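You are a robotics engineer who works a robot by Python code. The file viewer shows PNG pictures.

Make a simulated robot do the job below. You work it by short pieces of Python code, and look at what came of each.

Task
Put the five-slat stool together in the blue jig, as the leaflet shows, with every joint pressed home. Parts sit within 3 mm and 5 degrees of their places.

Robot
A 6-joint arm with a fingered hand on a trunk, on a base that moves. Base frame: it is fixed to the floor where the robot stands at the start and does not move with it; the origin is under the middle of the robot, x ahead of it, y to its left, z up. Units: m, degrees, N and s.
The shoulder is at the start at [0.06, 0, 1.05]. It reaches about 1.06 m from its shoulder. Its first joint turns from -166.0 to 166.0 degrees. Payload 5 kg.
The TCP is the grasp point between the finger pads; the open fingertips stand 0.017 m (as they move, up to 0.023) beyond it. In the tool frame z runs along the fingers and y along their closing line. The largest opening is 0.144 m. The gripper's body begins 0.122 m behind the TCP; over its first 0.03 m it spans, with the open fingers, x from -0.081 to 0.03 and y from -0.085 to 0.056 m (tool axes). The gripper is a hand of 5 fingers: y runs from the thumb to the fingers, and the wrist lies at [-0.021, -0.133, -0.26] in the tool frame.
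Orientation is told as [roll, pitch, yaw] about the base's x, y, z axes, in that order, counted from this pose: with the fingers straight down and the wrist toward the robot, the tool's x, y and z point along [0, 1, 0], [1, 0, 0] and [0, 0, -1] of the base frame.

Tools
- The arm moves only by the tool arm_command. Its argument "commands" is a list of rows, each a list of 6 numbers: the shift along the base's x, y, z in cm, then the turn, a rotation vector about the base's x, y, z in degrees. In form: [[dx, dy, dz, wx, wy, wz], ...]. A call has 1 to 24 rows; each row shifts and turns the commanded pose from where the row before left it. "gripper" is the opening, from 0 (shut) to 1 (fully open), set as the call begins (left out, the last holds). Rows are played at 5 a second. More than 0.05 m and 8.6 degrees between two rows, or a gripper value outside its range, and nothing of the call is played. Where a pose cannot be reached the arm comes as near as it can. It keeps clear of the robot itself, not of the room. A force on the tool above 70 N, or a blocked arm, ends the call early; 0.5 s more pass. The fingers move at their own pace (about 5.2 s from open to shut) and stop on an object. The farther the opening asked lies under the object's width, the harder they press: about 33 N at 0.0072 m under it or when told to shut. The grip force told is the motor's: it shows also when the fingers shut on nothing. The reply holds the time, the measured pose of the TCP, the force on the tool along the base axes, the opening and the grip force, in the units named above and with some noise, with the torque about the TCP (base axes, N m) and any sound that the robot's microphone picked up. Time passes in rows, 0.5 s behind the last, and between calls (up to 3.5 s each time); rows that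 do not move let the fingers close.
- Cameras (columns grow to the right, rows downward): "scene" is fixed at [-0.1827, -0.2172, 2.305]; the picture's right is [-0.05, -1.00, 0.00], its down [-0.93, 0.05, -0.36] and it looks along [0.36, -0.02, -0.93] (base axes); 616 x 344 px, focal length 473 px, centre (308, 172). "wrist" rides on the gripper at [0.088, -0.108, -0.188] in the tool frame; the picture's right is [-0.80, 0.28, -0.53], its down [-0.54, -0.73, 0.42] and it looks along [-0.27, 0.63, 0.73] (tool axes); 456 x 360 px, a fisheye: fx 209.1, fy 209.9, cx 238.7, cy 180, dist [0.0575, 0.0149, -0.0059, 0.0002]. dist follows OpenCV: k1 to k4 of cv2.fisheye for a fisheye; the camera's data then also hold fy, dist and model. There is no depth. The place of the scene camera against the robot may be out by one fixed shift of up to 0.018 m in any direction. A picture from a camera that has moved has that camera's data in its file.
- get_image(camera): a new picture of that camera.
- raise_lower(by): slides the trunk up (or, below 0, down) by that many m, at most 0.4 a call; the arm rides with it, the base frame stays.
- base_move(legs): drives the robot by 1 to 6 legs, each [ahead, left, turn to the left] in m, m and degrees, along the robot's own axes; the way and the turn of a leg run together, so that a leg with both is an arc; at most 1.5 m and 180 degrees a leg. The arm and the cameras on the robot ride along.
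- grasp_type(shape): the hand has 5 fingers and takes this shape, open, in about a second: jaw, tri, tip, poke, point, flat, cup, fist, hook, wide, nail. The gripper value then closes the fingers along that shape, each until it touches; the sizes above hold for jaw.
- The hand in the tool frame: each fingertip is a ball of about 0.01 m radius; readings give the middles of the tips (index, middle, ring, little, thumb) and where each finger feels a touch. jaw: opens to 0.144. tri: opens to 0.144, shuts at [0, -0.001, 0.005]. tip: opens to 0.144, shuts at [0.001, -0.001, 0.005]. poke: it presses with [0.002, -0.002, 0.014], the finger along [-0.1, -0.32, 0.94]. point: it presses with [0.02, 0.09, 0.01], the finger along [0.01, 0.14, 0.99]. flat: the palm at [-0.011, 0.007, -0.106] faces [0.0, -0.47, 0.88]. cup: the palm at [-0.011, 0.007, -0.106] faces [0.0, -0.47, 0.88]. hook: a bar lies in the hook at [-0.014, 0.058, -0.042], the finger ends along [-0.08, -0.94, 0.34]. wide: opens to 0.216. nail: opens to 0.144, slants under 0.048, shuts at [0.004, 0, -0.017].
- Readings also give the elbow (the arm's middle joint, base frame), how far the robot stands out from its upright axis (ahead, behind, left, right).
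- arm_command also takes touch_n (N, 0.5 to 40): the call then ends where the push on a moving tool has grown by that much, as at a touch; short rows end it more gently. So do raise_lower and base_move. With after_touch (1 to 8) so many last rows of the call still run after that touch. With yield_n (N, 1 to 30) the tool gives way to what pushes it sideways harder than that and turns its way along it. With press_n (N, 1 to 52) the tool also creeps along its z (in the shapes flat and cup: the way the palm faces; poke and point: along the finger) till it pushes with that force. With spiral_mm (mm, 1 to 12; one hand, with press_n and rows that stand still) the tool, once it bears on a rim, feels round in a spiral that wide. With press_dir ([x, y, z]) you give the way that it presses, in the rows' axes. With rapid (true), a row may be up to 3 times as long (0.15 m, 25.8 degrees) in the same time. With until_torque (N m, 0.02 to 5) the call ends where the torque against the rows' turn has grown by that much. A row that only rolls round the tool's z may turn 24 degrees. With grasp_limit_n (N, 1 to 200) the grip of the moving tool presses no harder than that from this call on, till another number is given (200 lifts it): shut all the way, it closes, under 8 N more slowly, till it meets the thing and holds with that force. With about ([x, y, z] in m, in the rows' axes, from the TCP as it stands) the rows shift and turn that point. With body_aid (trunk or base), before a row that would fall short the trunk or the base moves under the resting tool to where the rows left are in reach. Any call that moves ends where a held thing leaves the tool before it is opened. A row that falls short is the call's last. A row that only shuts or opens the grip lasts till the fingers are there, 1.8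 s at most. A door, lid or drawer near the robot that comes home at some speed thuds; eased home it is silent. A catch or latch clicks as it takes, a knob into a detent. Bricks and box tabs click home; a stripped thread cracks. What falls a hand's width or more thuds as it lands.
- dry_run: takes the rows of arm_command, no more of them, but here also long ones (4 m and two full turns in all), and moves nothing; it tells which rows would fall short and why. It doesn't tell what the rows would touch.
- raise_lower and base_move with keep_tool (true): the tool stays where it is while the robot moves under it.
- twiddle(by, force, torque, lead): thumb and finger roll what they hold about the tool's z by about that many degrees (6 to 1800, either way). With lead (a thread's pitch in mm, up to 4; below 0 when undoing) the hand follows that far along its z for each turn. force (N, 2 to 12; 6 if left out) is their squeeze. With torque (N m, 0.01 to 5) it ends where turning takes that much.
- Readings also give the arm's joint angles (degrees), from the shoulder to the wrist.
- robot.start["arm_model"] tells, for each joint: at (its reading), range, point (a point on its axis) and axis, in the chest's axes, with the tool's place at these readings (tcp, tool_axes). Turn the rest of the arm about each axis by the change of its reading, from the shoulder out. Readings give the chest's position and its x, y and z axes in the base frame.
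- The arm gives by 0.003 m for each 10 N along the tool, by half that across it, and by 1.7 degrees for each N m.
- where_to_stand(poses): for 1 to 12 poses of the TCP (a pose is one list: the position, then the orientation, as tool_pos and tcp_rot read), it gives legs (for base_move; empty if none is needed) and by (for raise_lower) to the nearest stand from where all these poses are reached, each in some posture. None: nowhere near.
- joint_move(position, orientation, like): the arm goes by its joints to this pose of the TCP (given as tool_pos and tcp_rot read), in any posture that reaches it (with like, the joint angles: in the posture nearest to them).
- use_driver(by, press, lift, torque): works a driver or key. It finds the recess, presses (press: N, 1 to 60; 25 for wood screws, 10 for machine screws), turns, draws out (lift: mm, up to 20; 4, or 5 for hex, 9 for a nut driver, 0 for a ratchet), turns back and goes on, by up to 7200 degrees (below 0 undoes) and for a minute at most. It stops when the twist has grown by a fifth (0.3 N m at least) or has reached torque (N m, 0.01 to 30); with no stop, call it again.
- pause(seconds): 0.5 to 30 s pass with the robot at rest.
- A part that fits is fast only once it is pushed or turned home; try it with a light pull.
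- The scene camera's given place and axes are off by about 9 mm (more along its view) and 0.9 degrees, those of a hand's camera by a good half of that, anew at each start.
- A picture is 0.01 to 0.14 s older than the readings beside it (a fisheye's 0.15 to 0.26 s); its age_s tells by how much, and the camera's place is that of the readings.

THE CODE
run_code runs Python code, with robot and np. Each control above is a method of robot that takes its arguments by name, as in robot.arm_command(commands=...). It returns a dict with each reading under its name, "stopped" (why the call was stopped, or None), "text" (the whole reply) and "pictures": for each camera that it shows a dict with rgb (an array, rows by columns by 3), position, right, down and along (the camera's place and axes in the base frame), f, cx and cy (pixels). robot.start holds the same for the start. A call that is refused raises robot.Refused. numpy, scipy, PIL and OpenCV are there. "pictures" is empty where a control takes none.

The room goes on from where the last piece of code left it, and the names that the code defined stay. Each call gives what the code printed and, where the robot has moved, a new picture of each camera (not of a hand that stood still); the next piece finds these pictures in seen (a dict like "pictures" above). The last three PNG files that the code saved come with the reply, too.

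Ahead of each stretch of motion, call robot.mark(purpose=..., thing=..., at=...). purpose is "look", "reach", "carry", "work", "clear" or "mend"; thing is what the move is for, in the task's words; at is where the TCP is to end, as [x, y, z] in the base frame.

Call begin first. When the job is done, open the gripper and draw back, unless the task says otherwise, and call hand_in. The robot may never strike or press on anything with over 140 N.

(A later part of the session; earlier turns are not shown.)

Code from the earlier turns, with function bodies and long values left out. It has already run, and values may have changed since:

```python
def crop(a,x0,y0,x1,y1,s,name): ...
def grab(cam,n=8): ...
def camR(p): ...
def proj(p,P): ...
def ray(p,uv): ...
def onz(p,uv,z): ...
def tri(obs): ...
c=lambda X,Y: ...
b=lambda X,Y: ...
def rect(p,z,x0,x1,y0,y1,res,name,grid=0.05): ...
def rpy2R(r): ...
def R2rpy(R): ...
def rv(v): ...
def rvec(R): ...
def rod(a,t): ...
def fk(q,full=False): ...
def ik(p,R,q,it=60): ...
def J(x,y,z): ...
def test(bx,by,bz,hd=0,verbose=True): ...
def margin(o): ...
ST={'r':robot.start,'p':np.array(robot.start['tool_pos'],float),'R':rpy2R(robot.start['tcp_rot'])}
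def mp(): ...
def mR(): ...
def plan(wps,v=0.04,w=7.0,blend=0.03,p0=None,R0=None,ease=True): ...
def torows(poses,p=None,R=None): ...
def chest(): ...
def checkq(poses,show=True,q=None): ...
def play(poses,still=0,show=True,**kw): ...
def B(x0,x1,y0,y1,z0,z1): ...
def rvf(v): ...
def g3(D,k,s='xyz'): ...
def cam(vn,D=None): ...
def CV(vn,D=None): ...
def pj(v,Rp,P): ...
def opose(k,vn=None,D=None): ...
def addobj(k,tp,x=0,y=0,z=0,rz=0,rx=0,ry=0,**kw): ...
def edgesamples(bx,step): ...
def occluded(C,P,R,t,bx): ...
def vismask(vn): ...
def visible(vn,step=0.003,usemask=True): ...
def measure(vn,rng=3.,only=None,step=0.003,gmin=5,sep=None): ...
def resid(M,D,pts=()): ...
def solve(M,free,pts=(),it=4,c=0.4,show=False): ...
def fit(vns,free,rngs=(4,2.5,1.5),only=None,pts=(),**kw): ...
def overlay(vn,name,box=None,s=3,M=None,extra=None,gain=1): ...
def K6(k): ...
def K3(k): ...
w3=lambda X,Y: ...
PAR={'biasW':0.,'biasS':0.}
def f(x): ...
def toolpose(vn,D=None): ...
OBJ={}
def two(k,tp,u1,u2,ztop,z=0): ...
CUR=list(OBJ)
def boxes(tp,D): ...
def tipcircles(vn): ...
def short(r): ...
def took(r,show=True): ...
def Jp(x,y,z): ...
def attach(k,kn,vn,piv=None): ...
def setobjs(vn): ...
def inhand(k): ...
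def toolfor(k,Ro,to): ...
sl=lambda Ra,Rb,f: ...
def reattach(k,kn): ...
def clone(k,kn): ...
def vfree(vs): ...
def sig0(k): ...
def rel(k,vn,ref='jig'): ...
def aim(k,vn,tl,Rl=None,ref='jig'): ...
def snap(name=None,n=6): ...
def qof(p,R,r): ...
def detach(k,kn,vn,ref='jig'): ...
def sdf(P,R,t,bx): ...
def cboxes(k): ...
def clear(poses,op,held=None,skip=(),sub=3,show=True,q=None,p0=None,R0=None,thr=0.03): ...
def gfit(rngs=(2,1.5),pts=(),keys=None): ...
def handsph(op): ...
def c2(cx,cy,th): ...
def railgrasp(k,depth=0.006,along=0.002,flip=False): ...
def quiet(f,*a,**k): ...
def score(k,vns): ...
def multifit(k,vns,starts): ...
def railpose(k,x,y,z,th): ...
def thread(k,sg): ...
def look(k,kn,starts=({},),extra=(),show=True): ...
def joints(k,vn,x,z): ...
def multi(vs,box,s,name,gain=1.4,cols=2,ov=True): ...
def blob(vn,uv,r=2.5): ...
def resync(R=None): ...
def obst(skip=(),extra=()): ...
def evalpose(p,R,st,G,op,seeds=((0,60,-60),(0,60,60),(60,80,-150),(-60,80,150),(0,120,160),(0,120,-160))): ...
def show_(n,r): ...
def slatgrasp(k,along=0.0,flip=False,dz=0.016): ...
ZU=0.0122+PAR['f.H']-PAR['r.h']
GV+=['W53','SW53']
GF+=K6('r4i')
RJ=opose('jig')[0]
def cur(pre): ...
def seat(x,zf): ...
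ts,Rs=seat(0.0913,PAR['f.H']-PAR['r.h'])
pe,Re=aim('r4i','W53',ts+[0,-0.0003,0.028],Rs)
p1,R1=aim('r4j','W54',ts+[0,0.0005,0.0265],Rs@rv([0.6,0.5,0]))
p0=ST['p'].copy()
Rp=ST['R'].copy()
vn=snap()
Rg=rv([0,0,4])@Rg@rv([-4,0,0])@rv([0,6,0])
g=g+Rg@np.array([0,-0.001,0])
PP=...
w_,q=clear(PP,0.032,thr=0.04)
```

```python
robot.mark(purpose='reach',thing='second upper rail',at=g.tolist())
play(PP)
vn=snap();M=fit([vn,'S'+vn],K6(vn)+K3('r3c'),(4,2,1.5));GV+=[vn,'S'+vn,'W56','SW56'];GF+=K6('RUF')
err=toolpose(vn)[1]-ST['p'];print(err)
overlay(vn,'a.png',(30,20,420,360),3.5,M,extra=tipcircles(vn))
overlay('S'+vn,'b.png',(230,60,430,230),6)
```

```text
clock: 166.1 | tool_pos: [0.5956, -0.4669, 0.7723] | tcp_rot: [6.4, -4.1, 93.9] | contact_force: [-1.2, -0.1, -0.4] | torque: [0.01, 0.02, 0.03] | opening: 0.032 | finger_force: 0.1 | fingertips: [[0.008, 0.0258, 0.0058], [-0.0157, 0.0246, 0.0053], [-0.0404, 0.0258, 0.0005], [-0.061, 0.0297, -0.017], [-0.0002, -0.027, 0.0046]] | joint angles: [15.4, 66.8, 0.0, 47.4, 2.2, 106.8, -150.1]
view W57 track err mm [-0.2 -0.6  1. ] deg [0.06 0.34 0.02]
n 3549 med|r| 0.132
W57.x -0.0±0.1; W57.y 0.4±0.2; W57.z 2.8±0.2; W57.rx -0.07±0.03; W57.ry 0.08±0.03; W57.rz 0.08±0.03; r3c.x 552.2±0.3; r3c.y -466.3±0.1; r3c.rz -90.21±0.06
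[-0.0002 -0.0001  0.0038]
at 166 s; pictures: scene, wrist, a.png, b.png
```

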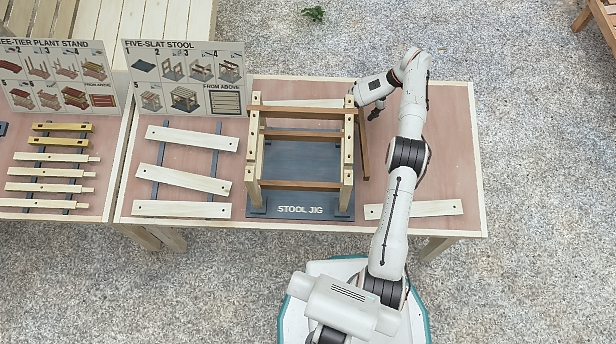

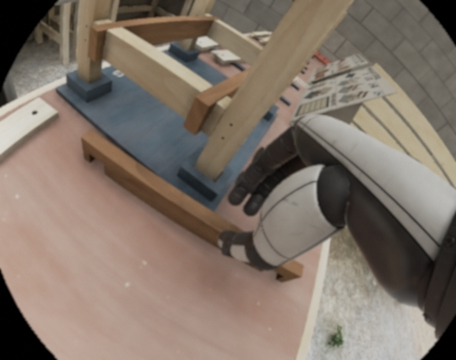

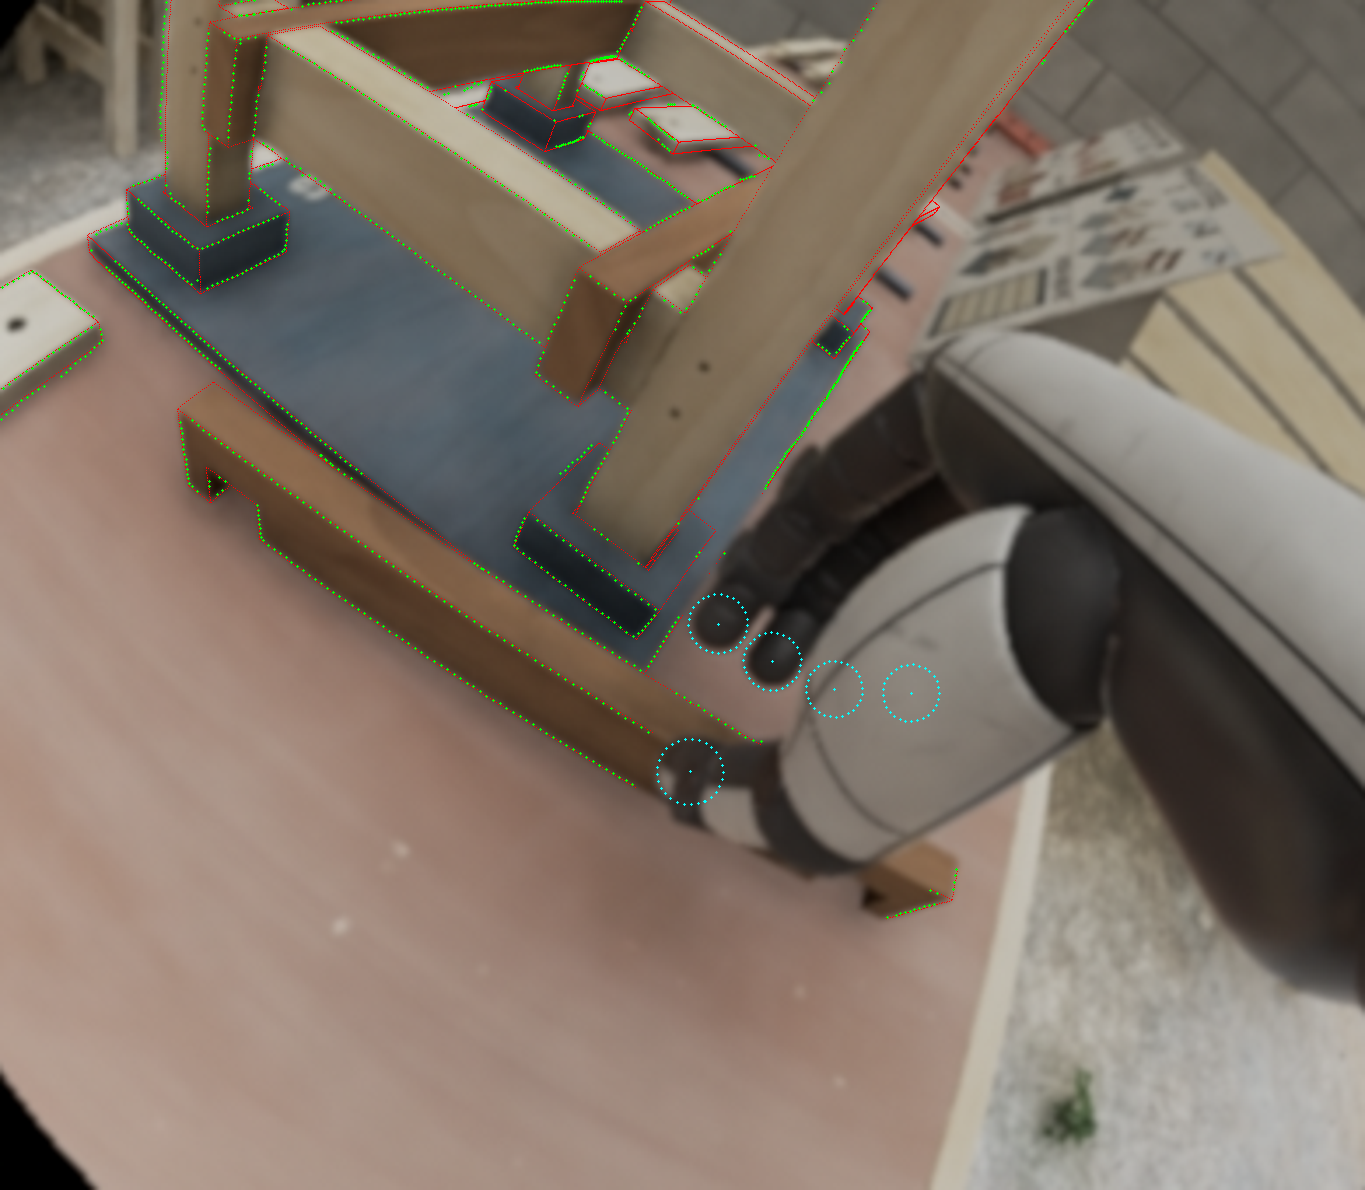

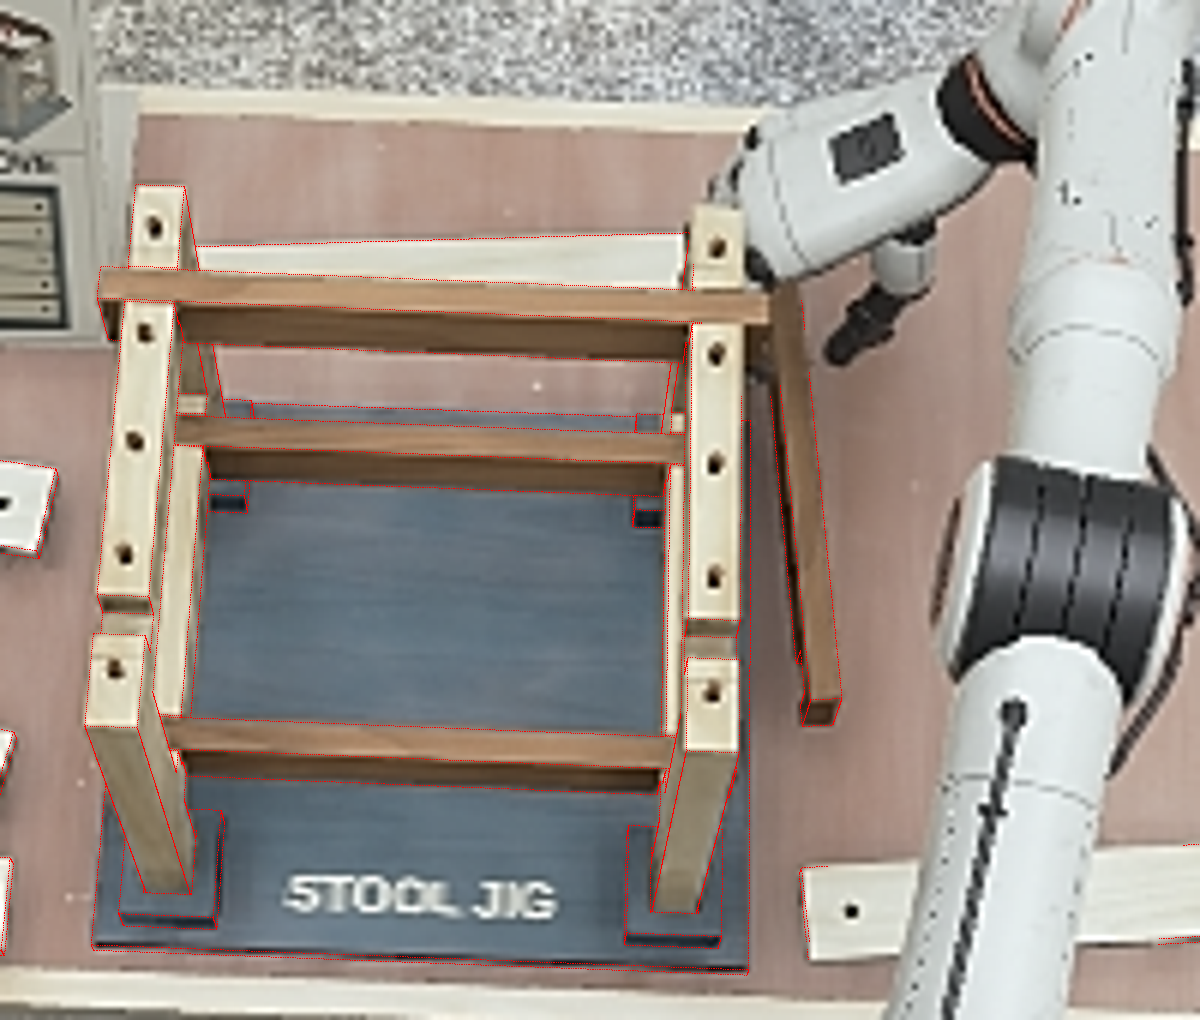

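```python
r=play(plan([(g+[0,-0.0005,-0.003],Rg)],v=0.014,ease=False),touch_n=4)
assert not r['stopped']
r=play([],still=1,gripper=0.0)
vn=snap()
attach('r3c','r3h',vn,piv=[0,0.044,0.03]);setobjs(vn)
multifit('r3h',[vn,'S'+vn],[{'rz':a,'rx':b_} for a in(-2,0,2) for b_ in(0,4,-4)])
M=fit([vn,'S'+vn],K6('r3h')+K6(vn),(2,1.5));print(rel('r3h',vn))
p0,R0_=ST['p'],ST['R']
robot.mark(purpose='carry',thing='second upper rail',at=railpose('r3h',-0.0913,0,ZU,180)[0].tolist())
PP=plan([(p0+[0,-0.003,0.04],R0_),(p0+[-0.005,-0.05,0.14],R0_),(p0+[-0.06,-0.07,0.27],rv([0,0,3])@R0_)],v=0.035,blend=0.04);w_,q=clear(PP,0.018,'r3h')
if clear(PP[1:],0.018,'r3h',show=False,p0=PP[0][0])[0]>0.009:
    play(PP)
    vn=look('r3h','r3i',[{},{'ry':2},{'ry':-2},{'rz':2},{'ry':-4},{'ry':-7}])
```

```text
clock: 168.1 | tool_pos: [0.5968, -0.4683, 0.7347] | tcp_rot: [6.3, -4.1, 93.9] | contact_force: [-0.6, 0.4, -0.5] | torque: [0.01, 0.02, 0.02] | opening: 0.032 | finger_force: 0.1 | fingertips: [[0.008, 0.0258, 0.0058], [-0.0157, 0.0246, 0.0053], [-0.0404, 0.0258, 0.0005], [-0.061, 0.0297, -0.017], [-0.0002, -0.027, 0.0046]] | joint angles: [15.5, 70.6, 0.0, 45.7, 3.5, 104.2, -150.3]
clock: 169.6 | tool_pos: [0.5966, -0.4684, 0.7345] | tcp_rot: [6.3, -4.1, 94.0] | contact_force: [1.4, -0.6, 0.2] | mean force: [-0.01, 0.09, 0.1] | torque: [-0.03, 0.09, 0.01] | opening: 0.0142 | finger_force: 33.0 | fingertips: [[0.0084, 0.0165, 0.0056], [-0.017, 0.0157, 0.0053], [-0.0388, 0.0121, 0.0003], [-0.0601, 0.0143, -0.0169], [0.0004, -0.0173, 0.0027]] | touch: [[0.0084, 0.0113, 0.0047], [-0.0154, 0.007, 0.0049], [-0.0381, 0.0039, -0.0001], -, [-0.0005, -0.0103, 0.0044]] | joint angles: [15.5, 70.7, 0.0, 45.7, 3.4, 104.3, -150.3]
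view W58 track err mm [ 0.3 -1.7  0.7] deg [-0.02  0.26  0.1 ]
best 211.1 {'rz': 0, 'rx': 4}
n 3244 med|r| 0.136
r3h.x 0.4±0.7; r3h.y -0.3±0.1; r3h.z 3.5±0.3; r3h.rx -0.45±0.17; r3h.ry -0.39±0.27; r3h.rz 2.70±0.17; W58.x -0.5±0.1; W58.y 0.8±0.2; W58.z 0.0±0.2; W58.rx -0.01±0.04; W58.ry -0.07±0.03; W58.rz -0.04±0.03
(array([ 0.1493, -0.2163,  0.0004]), array([  0.3306,  -0.0805, -87.8192]))
0 [ 0.194 -0.215  0.049] [  16.   69.   47.    3.  105. -151.] dq1  held-table 3 tips-jig 15 held-jig 16 fingers-FR3 17
1 [ 0.194 -0.221  0.08 ] [  16.   66.   47.    2.  108. -151.] dq2  fingers-FR3 18 held-jig 24 held-table 24 tips-jig 28
2 [ 0.194 -0.235  0.112] [  17.   64.   46.   -1.  112. -152.] dq4  fingers-FR3 22
3 [ 0.194 -0.25   0.144] [  18.   63.   44.   -4.  117. -154.] dq5  fingers-FR3 31
4 [ 0.19  -0.262  0.176] [  19.   61.   43.   -7.  122. -156.] dq4  fingers-FR3 42
5 [ 0.179 -0.27   0.208] [  20.   58.   44.   -9.  125. -158.] dq3  fingers-FR3 49
6 [ 0.166 -0.276  0.24 ] [  21.   54.   46.  -12.  129. -160.] dq3  fingers-FR3 52
7 [ 0.154 -0.283  0.272] [  21.   51.   48.  -15.  133. -163.] dq4  fingers-FR3 52
8 [ 0.145 -0.287  0.293] [  22.   49.   48.  -17.  136. -165.] dq3  fingers-FR3 57
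9 [ 0.141 -0.289  0.303] [  22.   48.   48.  -18.  138. -166.] dq1  fingers-FR3 66
clock: 172.2 | tool_pos: [0.538, -0.5371, 1.005] | tcp_rot: [6.0, -3.8, 96.8] | contact_force: [-0.1, 0.7, -1.9] | torque: [-0.02, -0.1, -0.02] | opening: 0.0127 | finger_force: 33.4 | fingertips: [[0.0083, 0.0174, 0.0061], [-0.0158, 0.0139, 0.0047], [-0.0387, 0.0114, -0.0007], [-0.0601, 0.0143, -0.0169], [0.0013, -0.018, 0.0043]] | touch: [[0.0102, 0.0103, 0.0048], [-0.0146, 0.0079, 0.0055], [-0.0375, 0.0049, -0.0006], -, [0.0006, -0.0094, 0.0036]] | joint angles: [21.8, 48.3, 0.0, 47.4, -18.6, 138.4, -165.9]
view W59 track err mm [2.2 0.  1.2] deg [-0.17 -0.02 -0.05]
best 224.6 {'ry': -4}
n 3676 med|r| 0.145
r3i.x 1.1±0.9; r3i.y -0.3±0.2; r3i.z 4.2±0.4; r3i.rx -0.34±0.21; r3i.ry -1.99±0.32; r3i.rz 0.97±0.19; W59.x -1.2±0.3; W59.y -0.5±0.3; W59.z 0.6±0.2; W59.rx -0.06±0.05; W59.ry -0.16±0.05; W59.rz 0.05±0.04
in jig mm [  97.5 -292.1  269.1] deg [  2.35  -1.53 -85.99]
 end 1 [ 241.8 -282.1  275.5]
 end -1 [ -46.8 -302.2  262.8]
at 172 s; pictures: scene, wrist, a.png
```

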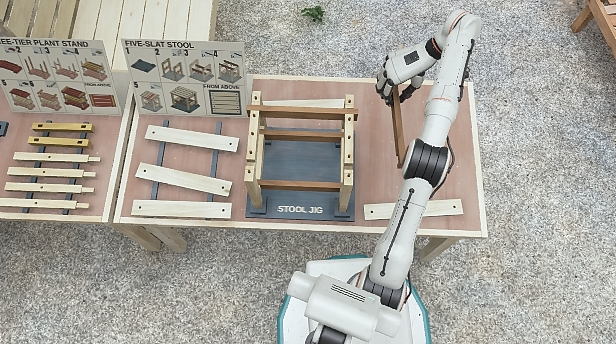

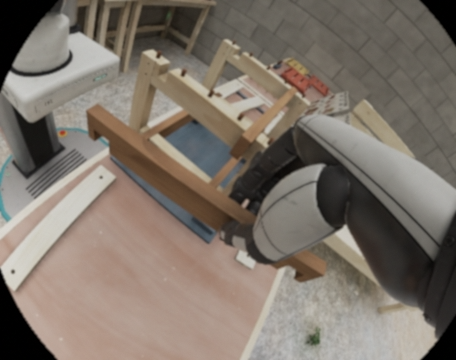

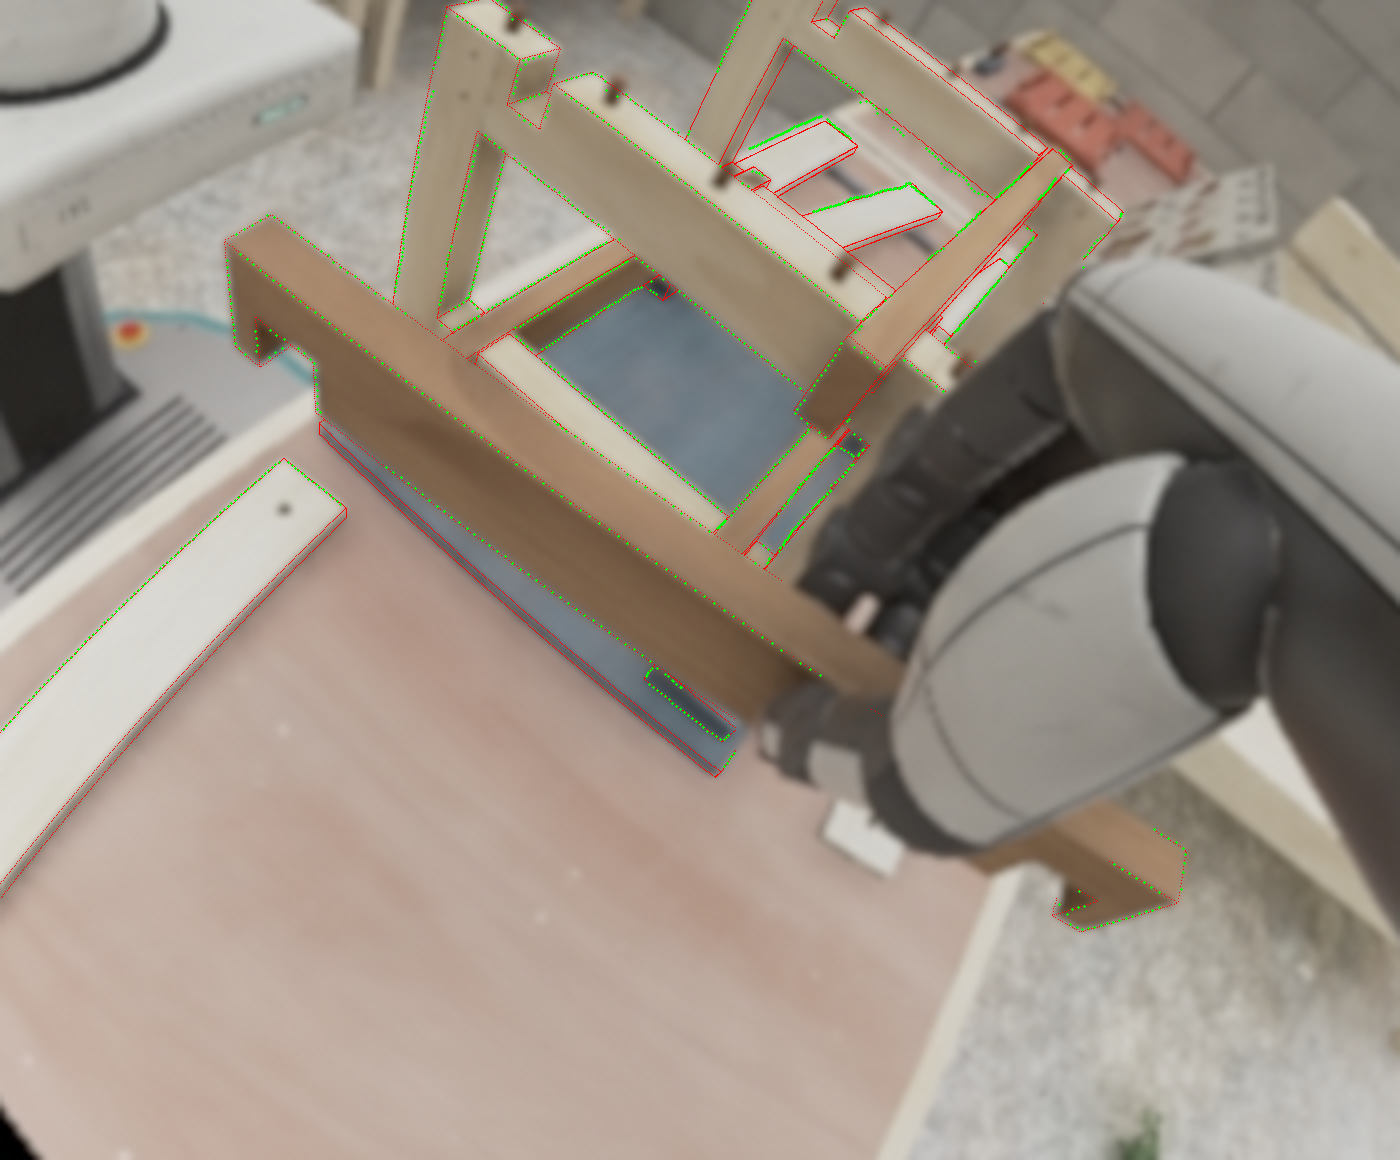

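```python
import inspect
print(CUR)
print(mp(),R2rpy(mR()))
print({k:round(v,4) for k,v in PAR.items() if k.startswith('r3i') or k.startswith('f.') or k.startswith('r.') or k.startswith('s.')})
```

```text
['jig', 'sE', 'sD', 'sA', 'sB', 'sC', 'RLN2', 'RLF2', 'r3i', 'RUF', 'FL3', 'FR3']
[ 0.538  -0.5371  1.005 ] [ 6.  -3.8 96.8]
{'f.lw': np.float64(0.0353), 'f.lt': np.float64(0.0254), 'f.H': np.float64(0.2993), 'f.bt': 0.02, 'f.h1': np.float64(0.0454), 'f.h2': np.float64(0.045), 'f.z2': np.float64(0.1299), 'f.nc1': np.float64(0.0913), 'f.nc2': np.float64(0.0914), 'f.nd1': np.float64(0.023), 'f.nd2': np.float64(0.0229), 'f.nw': np.float64(0.0205), 'r.L': np.float64(0.3426), 'r.t': np.float64(0.0183), 'r.h': np.float64(0.0454), 'r.nw': np.float64(0.0272), 'r.nd': np.float64(0.0231), 's.w': np.float64(0.0553), 's.L': np.float64(0.3425), 's.t': np.float64(0.0124), 'r3i.x': np.float64(0.0011), 'r3i.y': np.float64(-0.0003), 'r3i.z': np.float64(0.0042), 'r3i.rx': np.float64(-0.3368), 'r3i.ry': np.float64(-1.9927), 'r3i.rz': np.float64(0.9672)}
at 172 s; pictures: none, as the robot has not moved
```

```python
# flip the held rail by 180 deg about its z
R,t=inhand('r3i');o=OBJ['r3i'];Rz=rv([0,0,180]);piv=Rz.T@o['piv']
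addobj('r3j',o['type'],*(t+R@o['piv']),R0=R@Rz,par='tool',piv=piv);CUR[CUR.index('r3i')]='r3j'
print(inhand('r3j'),inhand('r3i'))
ts,Rs=seat(-0.0913,PAR['f.H']-PAR['r.h']);print(ts,rvec(Rs))
ZU=ts[2]
wps=[railpose('r3j',0.085,-0.285,0.375,84),railpose('r3j',0.0,-0.15,0.395,42),railpose('r3j',ts[0],ts[1]-0.01,0.385,3),railpose('r3j',ts[0],ts[1],ZU+0.066,rvec(Rs)[2])]
for w in wps: print(w[0],R2rpy(w[1]))
P=plan(wps,v=0.04,w=7.0,blend=0.04);print(len(P))
clear(P,0.018,'r3j')
```

```text
(array([[-0.1452,  0.9786,  0.1458],
       [ 0.9885,  0.1371,  0.064 ],
       [ 0.0426,  0.1534, -0.9872]]), array([0.0398, 0.0038, 0.0406])) (array([[ 0.1452, -0.9786,  0.1458],
       [-0.9885, -0.1371,  0.064 ],
       [-0.0426, -0.1534, -0.9872]]), array([0.0398, 0.0038, 0.0406]))
[-0.0914 -0.      0.266 ] [ 0.      0.     -0.2693]
[ 0.5263 -0.5375  1.1098] [ 8.4001 -3.6677 86.7203]
[ 0.4365 -0.4232  1.1298] [ 8.4001 -3.6677 44.7203]
[ 0.329  -0.2848  1.1198] [ 8.4001 -3.6677  5.7203]
[ 0.3273 -0.2747  1.0667] [ 8.4001 -3.6677  2.4511]
18
0 [ 0.139 -0.289  0.32 ] [  22.   47.   47.  -19.  140. -165.] dq1  fingers-FR3 73
1 [ 0.136 -0.289  0.355] [  23.   46.   45.  -21.  144. -163.] dq3  fingers-FR3 83
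2 [ 0.131 -0.288  0.39 ] [  23.   44.   42.  -22.  148. -160.] dq3  tips-FR3 101
3 [ 0.121 -0.279  0.41 ] [  24.   39.   49.  -15.  140. -150.] dq9  held-FR3 100
4 [ 0.106 -0.263  0.414] [  24.   31.   61.   -6.  127. -139.] dq12  held-FR3 76
5 [ 0.09  -0.246  0.417] [  23.   23.   71.    1.  117. -129.] dq10  held-FR3 62
6 [ 0.074 -0.23   0.42 ] [  23.   17.   80.    7.  108. -121.] dq9  held-FR3 62
7 [ 0.058 -0.213  0.424] [  22.   10.   88.   11.  100. -112.] dq8  held-FR3 65
8 [ 0.042 -0.196  0.427] [  21.    4.   95.   15.   92. -104.] dq8  held-FR3 68
9 [ 0.025 -0.177  0.428] [ 19.  -3. 102.  18.  84. -95.] dq9  held-FR3 70
10 [ 0.005 -0.156  0.427] [ 17. -10. 109.  19.  76. -85.] dq10  held-FR3 70
11 [-0.016 -0.134  0.425] [ 13. -16. 116.  19.  69. -73.] dq12  held-FR3 69
12 [-0.036 -0.112  0.423] [  7. -23. 121.  16.  61. -58.] dq14  held-FR3 67
13 [-0.057 -0.09   0.422] [  1. -28. 125.   9.  55. -40.] dq18  held-FR3 65
14 [-0.077 -0.069  0.419] [ -8. -33. 129.  -2.  51. -18.] dq21  held-FR3 62
15 [-0.088 -0.054  0.401] [-15. -35. 132. -12.  48.   0.] dq17  held-FR3 46
16 [-0.091 -0.048  0.378] [-18. -35. 136. -16.  44.   8.] dq7  held-FR3 28 held-FL3 28
17 [-0.091 -0.046  0.366] [-19. -35. 137. -18.  42.  12.] dq3  held-FR3 21 held-FL3 21
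at 172 s; pictures: none, as the robot has not moved
```

```python
robot.mark(purpose='carry',thing='second upper rail',at=[float(x) for x in railpose('r3j',ts[0],ts[1],ZU,0)[0]])
r=play(P)
vn=look('r3j','r3k');joints('r3k',vn,-0.0913,PAR['f.H'])
```

```text
clock: 176.3 | tool_pos: [0.3305, -0.2832, 1.1049] | tcp_rot: [8.3, -3.7, 5.9] | contact_force: [0.3, 0.8, -2.5] | torque: [-0.08, -0.01, -0.04] | opening: 0.0122 | finger_force: 33.0 | fingertips: [[0.008, 0.0172, 0.0062], [-0.0161, 0.015, 0.0052], [-0.0392, 0.012, 0.0002], [-0.0601, 0.0143, -0.0169], [0.0016, -0.0181, 0.003]] | touch: [[0.0091, 0.01, 0.0053], [-0.0151, 0.0077, 0.005], [-0.0379, 0.0041, -0.0002], -, [0.0001, -0.0101, 0.0039]] | joint angles: [-14.2, -34.2, 0.0, 131.5, -10.6, 48.0, -2.7] | out of reach, approached as far as the arm can: row 16 (row 16: the arm would meet the robot's body; short by 0.003 m and 1.0 degrees)
view W60 track err mm [ 3.2 -9.3 38.8] deg [-0.   -0.03  3.36]
n 4403 med|r| 0.135
r3k.x -0.2±0.7; r3k.y -0.3±0.2; r3k.z 3.9±0.3; r3k.rx 0.20±0.19; r3k.ry 0.15±0.28; r3k.rz -0.02±0.17; W60.x 0.1±0.2; W60.y -1.0±0.2; W60.z -0.4±0.2; W60.rx -0.03±0.04; W60.ry 0.00±0.03; W60.rz -0.02±0.02
in jig mm [-89.7 -11.3 370.5] deg [0.08 0.19 3.13]
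 end 1 [-97.6 133.2 370.7]
 end -1 [ -81.8 -155.9  370.3]
 joint FL3 [ -6.6 -11.4 105.5]
 joint FR3 [ 10.7 -11.  104.9]
at 176 s; pictures: scene, wrist, a.png
```

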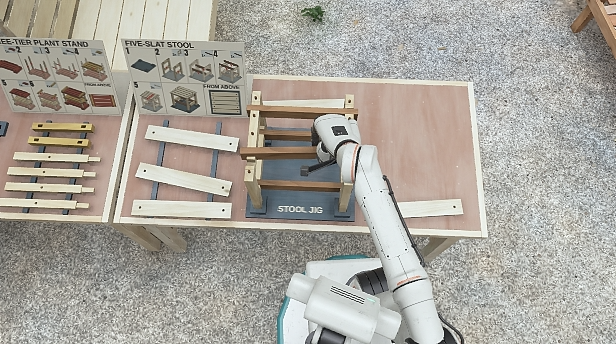

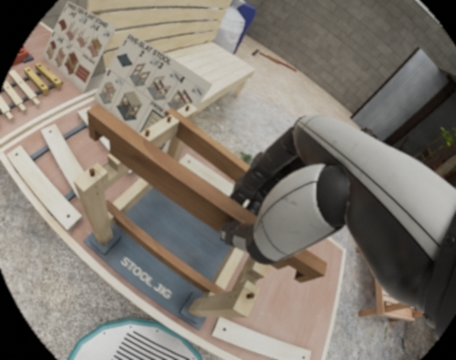

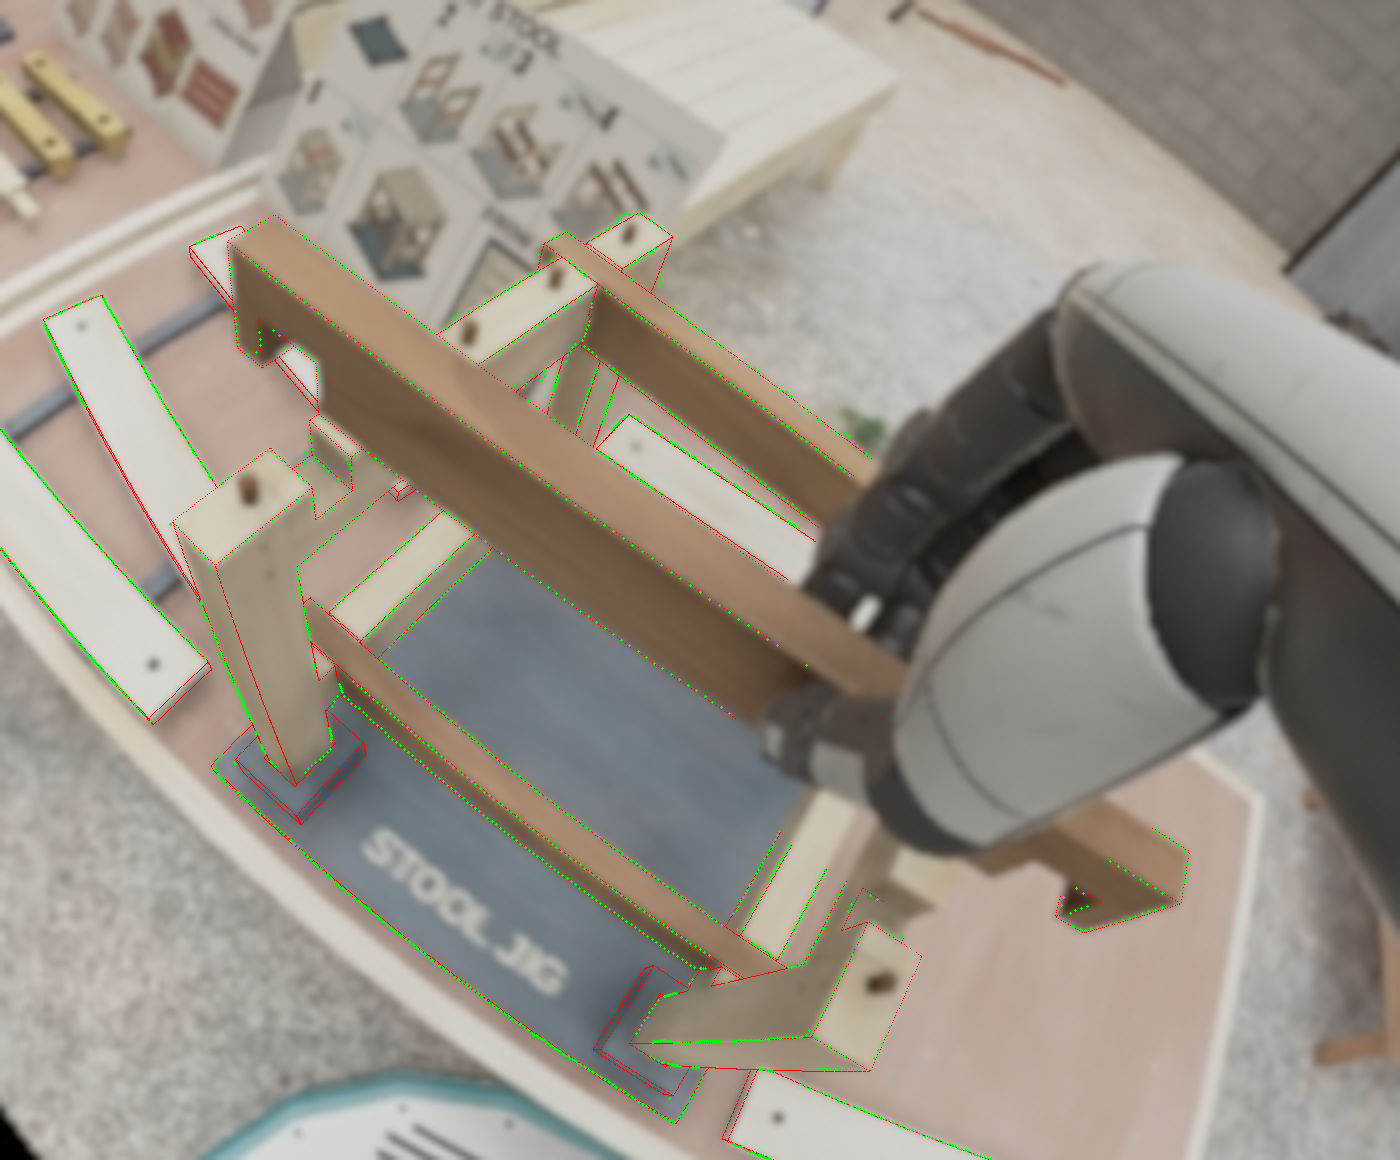

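```python
resync(P[15][1]);print(R2rpy(P[15][1]),R2rpy(mR()))
print({k:v for k,v in ST['r'].items() if k not in('pictures','text')})
def pl(p,R): return [float(x) for x in np.r_[p,R2rpy(R)]]
poses={'rail':railpose('r3k',ts[0],ts[1],ZU-0.008,0)}
for k in['sE','sC','sB','sA']: poses[k]=slatgrasp(k)
for i in(-2,1): poses['top%d'%i]=(Jp(0.061*i,0,0.3115+0.016),rpy2R([0,0,-5]))
for s in(1,-1): poses['pr%d'%s]=(Jp(-0.122,s*0.145,0.3115+0.03),rpy2R([0,0,-5]))
for k,v in poses.items(): print(k,v[0],R2rpy(v[1]))
print(robot.where_to_stand(poses=[pl(*v) for v in poses.values()])['text'])
print(robot.where_to_stand(poses=[pl(*poses[k]) for k in('rail',)])['text'])
print(robot.where_to_stand(poses=[pl(*poses[k]) for k in('rail','sE','top-2','pr1','pr-1')])['text'])
```

```text
cmd [ 0.3318 -0.284   1.1049] meas [ 0.3305 -0.2832  1.1049]
[ 8.4001 -3.6677  5.008 ] [ 8.3 -3.7  5.9]
{'stopped': None, 'clock': 176.3, 'tool_pos': [0.3305, -0.2832, 1.1049], 'tcp_rot': [8.3, -3.7, 5.9], 'contact_force': [0.3, 0.8, -2.5], 'torque': [-0.08, -0.01, -0.04], 'opening': 0.0122, 'finger_force': 33.0, 'shape': 'jaw', 'fingertips': [[0.008, 0.0172, 0.0062], [-0.0161, 0.015, 0.0052], [-0.0392, 0.012, 0.0002], [-0.0601, 0.0143, -0.0169], [0.0016, -0.0181, 0.003]], 'touch': [[0.0091, 0.01, 0.0053], [-0.0151, 0.0077, 0.005], [-0.0379, 0.0041, -0.0002], None, [0.0001, -0.0101, 0.0039]], 'joint angles': [-14.2, -34.2, 0.0, 131.5, -10.6, 48.0, -2.7], 'elbow': [-0.2109, -0.4579, 1.3682], 'out of reach, approached as far as the arm can': "row 16 (row 16: the arm would meet the robot's body; short by 0.003 m and 1.0 degrees)", "joints allow a turn about the tool's z of": [220.0, 0.0], 'trunk travel left (down, up)': [-0.459, 0.131], 'robot x, y, heading': [-0.1116, -0.4176, -0.1], 'stands out': [0.512, 0.319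, 0.319, 0.319], 'chest position': [-0.11, -0.4186, 1.0487], 'chest axes': [[1.0, -0.0011, 0.0], [0.0011, 1.0, -0.0005], [0.0, 0.0005, 1.0]]}
rail [ 0.3274 -0.2733  0.9926] [ 8.2553 -3.8609  2.6764]
sE [ 0.2634 -0.6177  0.7167] [0.     0.     0.5852]
sC [0.3029 0.1856 0.7275] [ 0.     0.    -4.989]
sB [0.4122 0.1833 0.7284] [  0.       0.     -15.6134]
sA [0.571  0.1595 0.7289] [  0.       0.     -12.0693]
top-2 [ 0.301  -0.2264  1.0282] [ 0.  0. -5.]
top1 [ 0.4832 -0.2429  1.0282] [ 0.  0. -5.]
pr1 [ 0.314  -0.082   1.0422] [ 0.  0. -5.]
pr-1 [ 0.2879 -0.3708  1.0422] [ 0.  0. -5.]
legs: [[-0.075, 0.3, 0.0]]
by: 0.0
legs: []
by: 0.0
legs: [[-0.075, 0.0, 0.0]]
by: 0.0
at 176 s; pictures: scene, wrist
```

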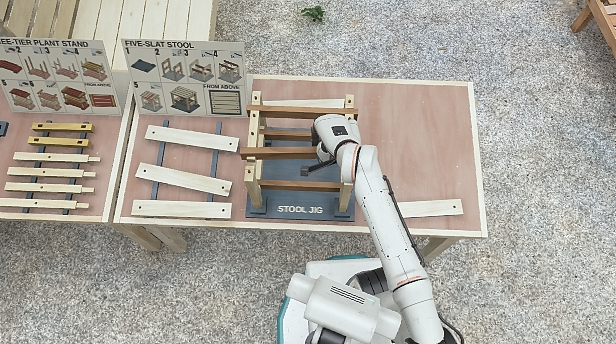

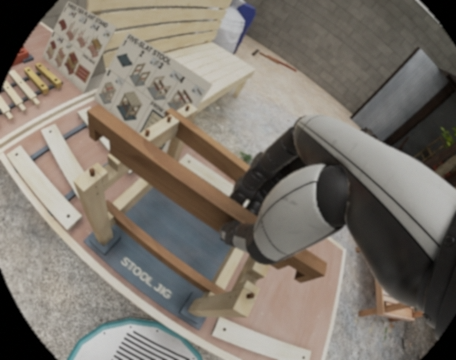

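```python
poses['hov-2']=(Jp(-0.122,0,0.3115+0.09),rpy2R([0,0,-5]))
poses['now']=(mp(),mR())
poses['sEup']=(poses['sE'][0]+[0,0,0.37],poses['sE'][1])
poses['sCup']=(poses['sC'][0]+[0,0,0.37],poses['sC'][1])
for st in[(-0.19,-0.15,1.05),(-0.22,-0.15,1.05),(-0.25,-0.15,1.05),(-0.22,-0.22,1.05),(-0.2,-0.15,0.93)]:
    print(st)
    for k,v in poses.items():
        G=obst((k,)) if 'skip' in str(inspect.signature(obst)) else obst()
        show_('  '+k,evalpose(v[0],v[1],st,G,0.07))
```

```text
(-0.19, -0.15, 1.05)
  rail ([(21, 'tips-FR3'), (90, 'fingers-RUF')], array([ 32.,  -9., 128.,  37.,  45., -76.]))
  sE ([(165, 'cam-FR3'), (176, 'fingers-jig')], array([  62.,   44.,   98.,   52.,   43., -126.]))
  sC ([(9, 'tips-sB'), (154, 'tips-jig')], array([-48.,  31., 121., -93.,  33., 122.]))
  sB ([(22, 'tips-sC'), (60, 'fingers-sA')], array([-41.,  40., 103., -77.,  38., 104.]))
  sA ([(12, 'fingers-leaflet'), (66, 'tips-sB')], array([-29.,  54.,  76., -61.,  35.,  73.]))
  top-2 ([(69, 'tips-FR3'), (113, 'tips-FL3')], array([ 16., -21., 131.,   2.,  39., -30.]))
  top1 ([(3, 'tips-RUF'), (69, 'tips-FR3')], array([ 12.,   8., 102.,  -2.,  38., -22.]))
  pr1 ([(9, 'tips-FL3'), (138, 'tips-RUF')], array([-11., -21., 129., -27.,  43.,  14.]))
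  pr-1 ([(8, 'tips-FR3'), (134, 'tips-RUF')], array([ 39., -12., 122.,  17.,  49., -65.]))
  hov-2 ([(114, 'tips-FR3'), (139, 'tips-FL3')], array([ 16., -23., 123.,  -4.,  52., -30.]))
  now ([(90, 'tips-FR3'), (137, 'tips-RUF')], array([ 33., -11., 114.,  21.,  63., -71.]))
  sEup ([(223, 'tips-FR3'), (257, 'tips-RUF')], array([ 62.,  18.,  82.,  14.,  78., -96.]))
  sCup ([(207, 'tips-FL3'), (272, 'tips-RUF')], array([-48.,  -1., 103., -53.,  69.,  47.]))
(-0.22, -0.15, 1.05)
  rail ([(21, 'tips-FR3'), (90, 'fingers-RUF')], array([ 29.,  -4., 124.,  36.,  43., -74.]))
  sE ([(165, 'cam-FR3'), (176, 'fingers-jig')], array([  59.,   46.,   95.,   52.,   42., -122.]))
  sC ([(9, 'tips-sB'), (154, 'tips-jig')], array([-45.,  33., 118., -91.,  32., 118.]))
  sB ([(22, 'tips-sC'), (60, 'fingers-sA')], array([-39.,  43.,  98., -75.,  38.,  99.]))
  sA ([(12, 'fingers-leaflet'), (66, 'tips-sB')], array([-28.,  58.,  68., -56.,  37.,  66.]))
  top-2 ([(69, 'tips-FR3'), (113, 'tips-FL3')], array([ 15., -16., 127.,   2.,  38., -27.]))
  top1 ([(3, 'tips-RUF'), (69, 'tips-FR3')], array([ 12.,  13.,  96.,  -3.,  40., -21.]))
  pr1 ([(9, 'tips-FL3'), (138, 'tips-RUF')], array([-10., -16., 125., -26.,  41.,  14.]))
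  pr-1 ([(8, 'tips-FR3'), (134, 'tips-RUF')], array([ 37.,  -8., 118.,  16.,  48., -61.]))
  hov-2 ([(114, 'tips-FR3'), (139, 'tips-FL3')], array([ 15., -18., 119.,  -4.,  50., -28.]))
  now ([(90, 'tips-FR3'), (137, 'tips-RUF')], array([ 31.,  -7., 110.,  21.,  61., -68.]))
  sEup ([(223, 'tips-FR3'), (257, 'tips-RUF')], array([ 60.,  20.,  78.,  13.,  77., -92.]))
  sCup ([(207, 'tips-FL3'), (272, 'tips-RUF')], array([-45.,   2., 100., -52.,  67.,  45.]))
(-0.25, -0.15, 1.05)
  rail ([(21, 'tips-FR3'), (90, 'fingers-RUF')], array([ 27.,  -0., 119.,  36.,  42., -71.]))
  sE ([(165, 'cam-FR3'), (176, 'fingers-jig')], array([  57.,   47.,   92.,   50.,   41., -118.]))
  sC ([(9, 'tips-sB'), (154, 'tips-jig')], array([-42.,  35., 113., -89.,  31., 113.]))
  sB ([(22, 'tips-sC'), (60, 'fingers-sA')], array([-37.,  46.,  93., -72.,  38.,  94.]))
  sA ([(12, 'fingers-leaflet'), (66, 'tips-sB')], array([-27.,  63.,  59., -52.,  40.,  59.]))
  top-2 ([(69, 'tips-FR3'), (113, 'tips-FL3')], array([ 14., -11., 123.,   1.,  37., -25.]))
  top1 ([(3, 'tips-RUF'), (69, 'tips-FR3')], array([ 11.,  18.,  90.,  -5.,  41., -20.]))
  pr1 ([(9, 'tips-FL3'), (138, 'tips-RUF')], array([ -9., -11., 120., -25.,  40.,  13.]))
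  pr-1 ([(8, 'tips-FR3'), (134, 'tips-RUF')], array([ 34.,  -4., 114.,  15.,  46., -58.]))
  hov-2 ([(114, 'tips-FR3'), (139, 'tips-FL3')], array([ 14., -14., 115.,  -5.,  49., -26.]))
  now ([(90, 'tips-FR3'), (137, 'tips-RUF')], array([ 29.,  -3., 106.,  21.,  60., -65.]))
  sEup ([(223, 'tips-FR3'), (257, 'tips-RUF')], array([ 57.,  23.,  74.,  13.,  77., -89.]))
  sCup ([(207, 'tips-FL3'), (272, 'tips-RUF')], array([-42.,   5.,  96., -50.,  66.,  42.]))
(-0.22, -0.22, 1.05)
  rail ([(21, 'tips-FR3'), (90, 'fingers-RUF')], array([ 19.,  -9., 129.,  34.,  36., -61.]))
  sE ([(165, 'cam-FR3'), (176, 'fingers-jig')], array([  56.,   39.,  108.,   63.,   37., -129.]))
  sC ([(9, 'tips-sB'), (154, 'tips-jig')], array([-50.,  38., 108., -81.,  37., 108.]))
  sB ([(22, 'tips-sC'), (60, 'fingers-sA')], array([-44.,  48.,  87., -69.,  44.,  92.]))
  sA ([(12, 'fingers-leaflet'), (66, 'tips-sB')], array([-33.,  65.,  56., -54.,  46.,  62.]))
  top-2 ([(69, 'tips-FR3'), (113, 'tips-FL3')], array([  3., -18., 129., -12.,  37.,  -6.]))
  top1 ([(3, 'tips-RUF'), (69, 'tips-FR3')], array([  4.,  11.,  98., -11.,  39.,  -8.]))
  pr1 ([(9, 'tips-FL3'), (138, 'tips-RUF')], array([-21., -13., 122., -36.,  45.,  29.]))
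  pr-1 ([(8, 'tips-FR3'), (134, 'tips-RUF')], array([ 27., -14., 124.,  11.,  44., -47.]))
  hov-2 ([(114, 'tips-FR3'), (139, 'tips-FL3')], array([  3., -20., 120., -15.,  50., -10.]))
  now ([(90, 'tips-FR3'), (137, 'tips-RUF')], array([ 22., -12., 115.,  19.,  55., -56.]))
  sEup ([(223, 'tips-FR3'), (257, 'tips-RUF')], array([ 56.,  10.,  91.,  15.,  71., -89.]))
  sCup ([(207, 'tips-FL3'), (272, 'tips-RUF')], array([-50.,  10.,  90., -54.,  72.,  47.]))
(-0.2, -0.15, 0.93)
  rail ([(21, 'tips-FR3'), (90, 'fingers-RUF')], array([ 31., -13., 114.,  20.,  60., -63.]))
  sE ([(165, 'cam-FR3'), (176, 'fingers-jig')], array([  61.,   32.,   98.,   38.,   50., -111.]))
  sC ([(9, 'tips-sB'), (154, 'tips-jig')], array([-47.,  16., 120., -69.,  39.,  90.]))
  sB ([(22, 'tips-sC'), (60, 'fingers-sA')], array([-40.,  28., 101., -63.,  46.,  82.]))
  sA ([(12, 'fingers-leaflet'), (66, 'tips-sB')], array([-29.,  45.,  74., -51.,  45.,  56.]))
  top-2 ([(69, 'tips-FR3'), (113, 'tips-FL3')], array([ 16., -22., 115.,  -7.,  59., -30.]))
  top1 ([(3, 'tips-RUF'), (69, 'tips-FR3')], array([ 12.,   8.,  86., -10.,  58., -25.]))
  pr1 ([(9, 'tips-FL3'), (138, 'tips-RUF')], array([-10., -21., 112., -28.,  62.,   3.]))
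  pr-1 ([(8, 'tips-FR3'), (134, 'tips-RUF')], array([ 38., -13., 105.,   5.,  67., -59.]))
  hov-2 ([(114, 'tips-FR3'), (139, 'tips-FL3')], array([ 16., -20., 104., -12.,  71., -32.]))
  now ([(90, 'tips-FR3'), (137, 'tips-RUF')], array([ 33., -10.,  96.,  10.,  79., -64.]))
  sEup ([(223, 'tips-FR3'), (257, 'tips-RUF')], array([ 61.,  20.,  61.,   3.,  97., -92.]))
  sCup ([(207, 'tips-FL3'), (272, 'tips-RUF')], array([-47.,   0.,  85., -55.,  86.,  30.]))
at 176 s; pictures: none, as the robot has not moved
```

```python
Rk=mR()
r=took(robot.base_move(legs=[[-0.125,0.26,0]],keep_tool=True))
print(r['robot x, y, heading'],r['chest position'])
resync(mR())
vn=look('r3k','r3l');joints('r3l',vn,-0.0913,PAR['f.H'])
```

```text
clock: 182.8 | tool_pos: [0.3302, -0.2846, 1.1044] | tcp_rot: [8.3, -3.7, 5.5] | contact_force: [0.2, -0.1, -2.0] | torque: [-0.1, -0.03, 0.01] | opening: 0.0122 | finger_force: 32.6 | fingertips: [[0.0066, 0.0163, 0.0048], [-0.0159, 0.0142, 0.0062], [-0.0392, 0.012, 0.0002], [-0.0601, 0.0143, -0.0169], [0.0004, -0.018, 0.0043]] | touch: [[0.0081, 0.0107, 0.006], [-0.0149, 0.007, 0.0052], [-0.0386, 0.0044, -0.0002], -, [-0.0016, -0.0095, 0.0042]] | joint angles: [28.6, -5.5, 0.0, 108.6, 20.6, 59.4, -64.4]
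[-0.2347, -0.1569, 0.2] [-0.2351, -0.1602, 1.0489]
cmd [ 0.3299 -0.284   1.1049] meas [ 0.3302 -0.2846  1.1044]
view W61 track err mm [ 0.4 -0.2 -0.5] deg [ 0.04  0.09 -0.06]
n 4252 med|r| 0.129
r3l.x -1.2±0.8; r3l.y -0.8±0.2; r3l.z 4.0±0.3; r3l.rx -0.84±0.19; r3l.ry 0.03±0.29; r3l.rz -1.01±0.18; W61.x 0.6±0.2; W61.y -0.4±0.2; W61.z -0.4±0.2; W61.rx 0.04±0.04; W61.ry 0.04±0.03; W61.rz 0.08±0.02
in jig mm [-90.  -11.9 369.3] deg [ 0.22 -0.67  3.72]
 end 1 [-99.4 132.6 369.8]
 end -1 [ -80.6 -156.4  368.8]
 joint FL3 [ -8.8 -12.2 104.6]
 joint FR3 [ 11.5 -11.6 103.4]
at 183 s; pictures: scene, wrist, a.png
```

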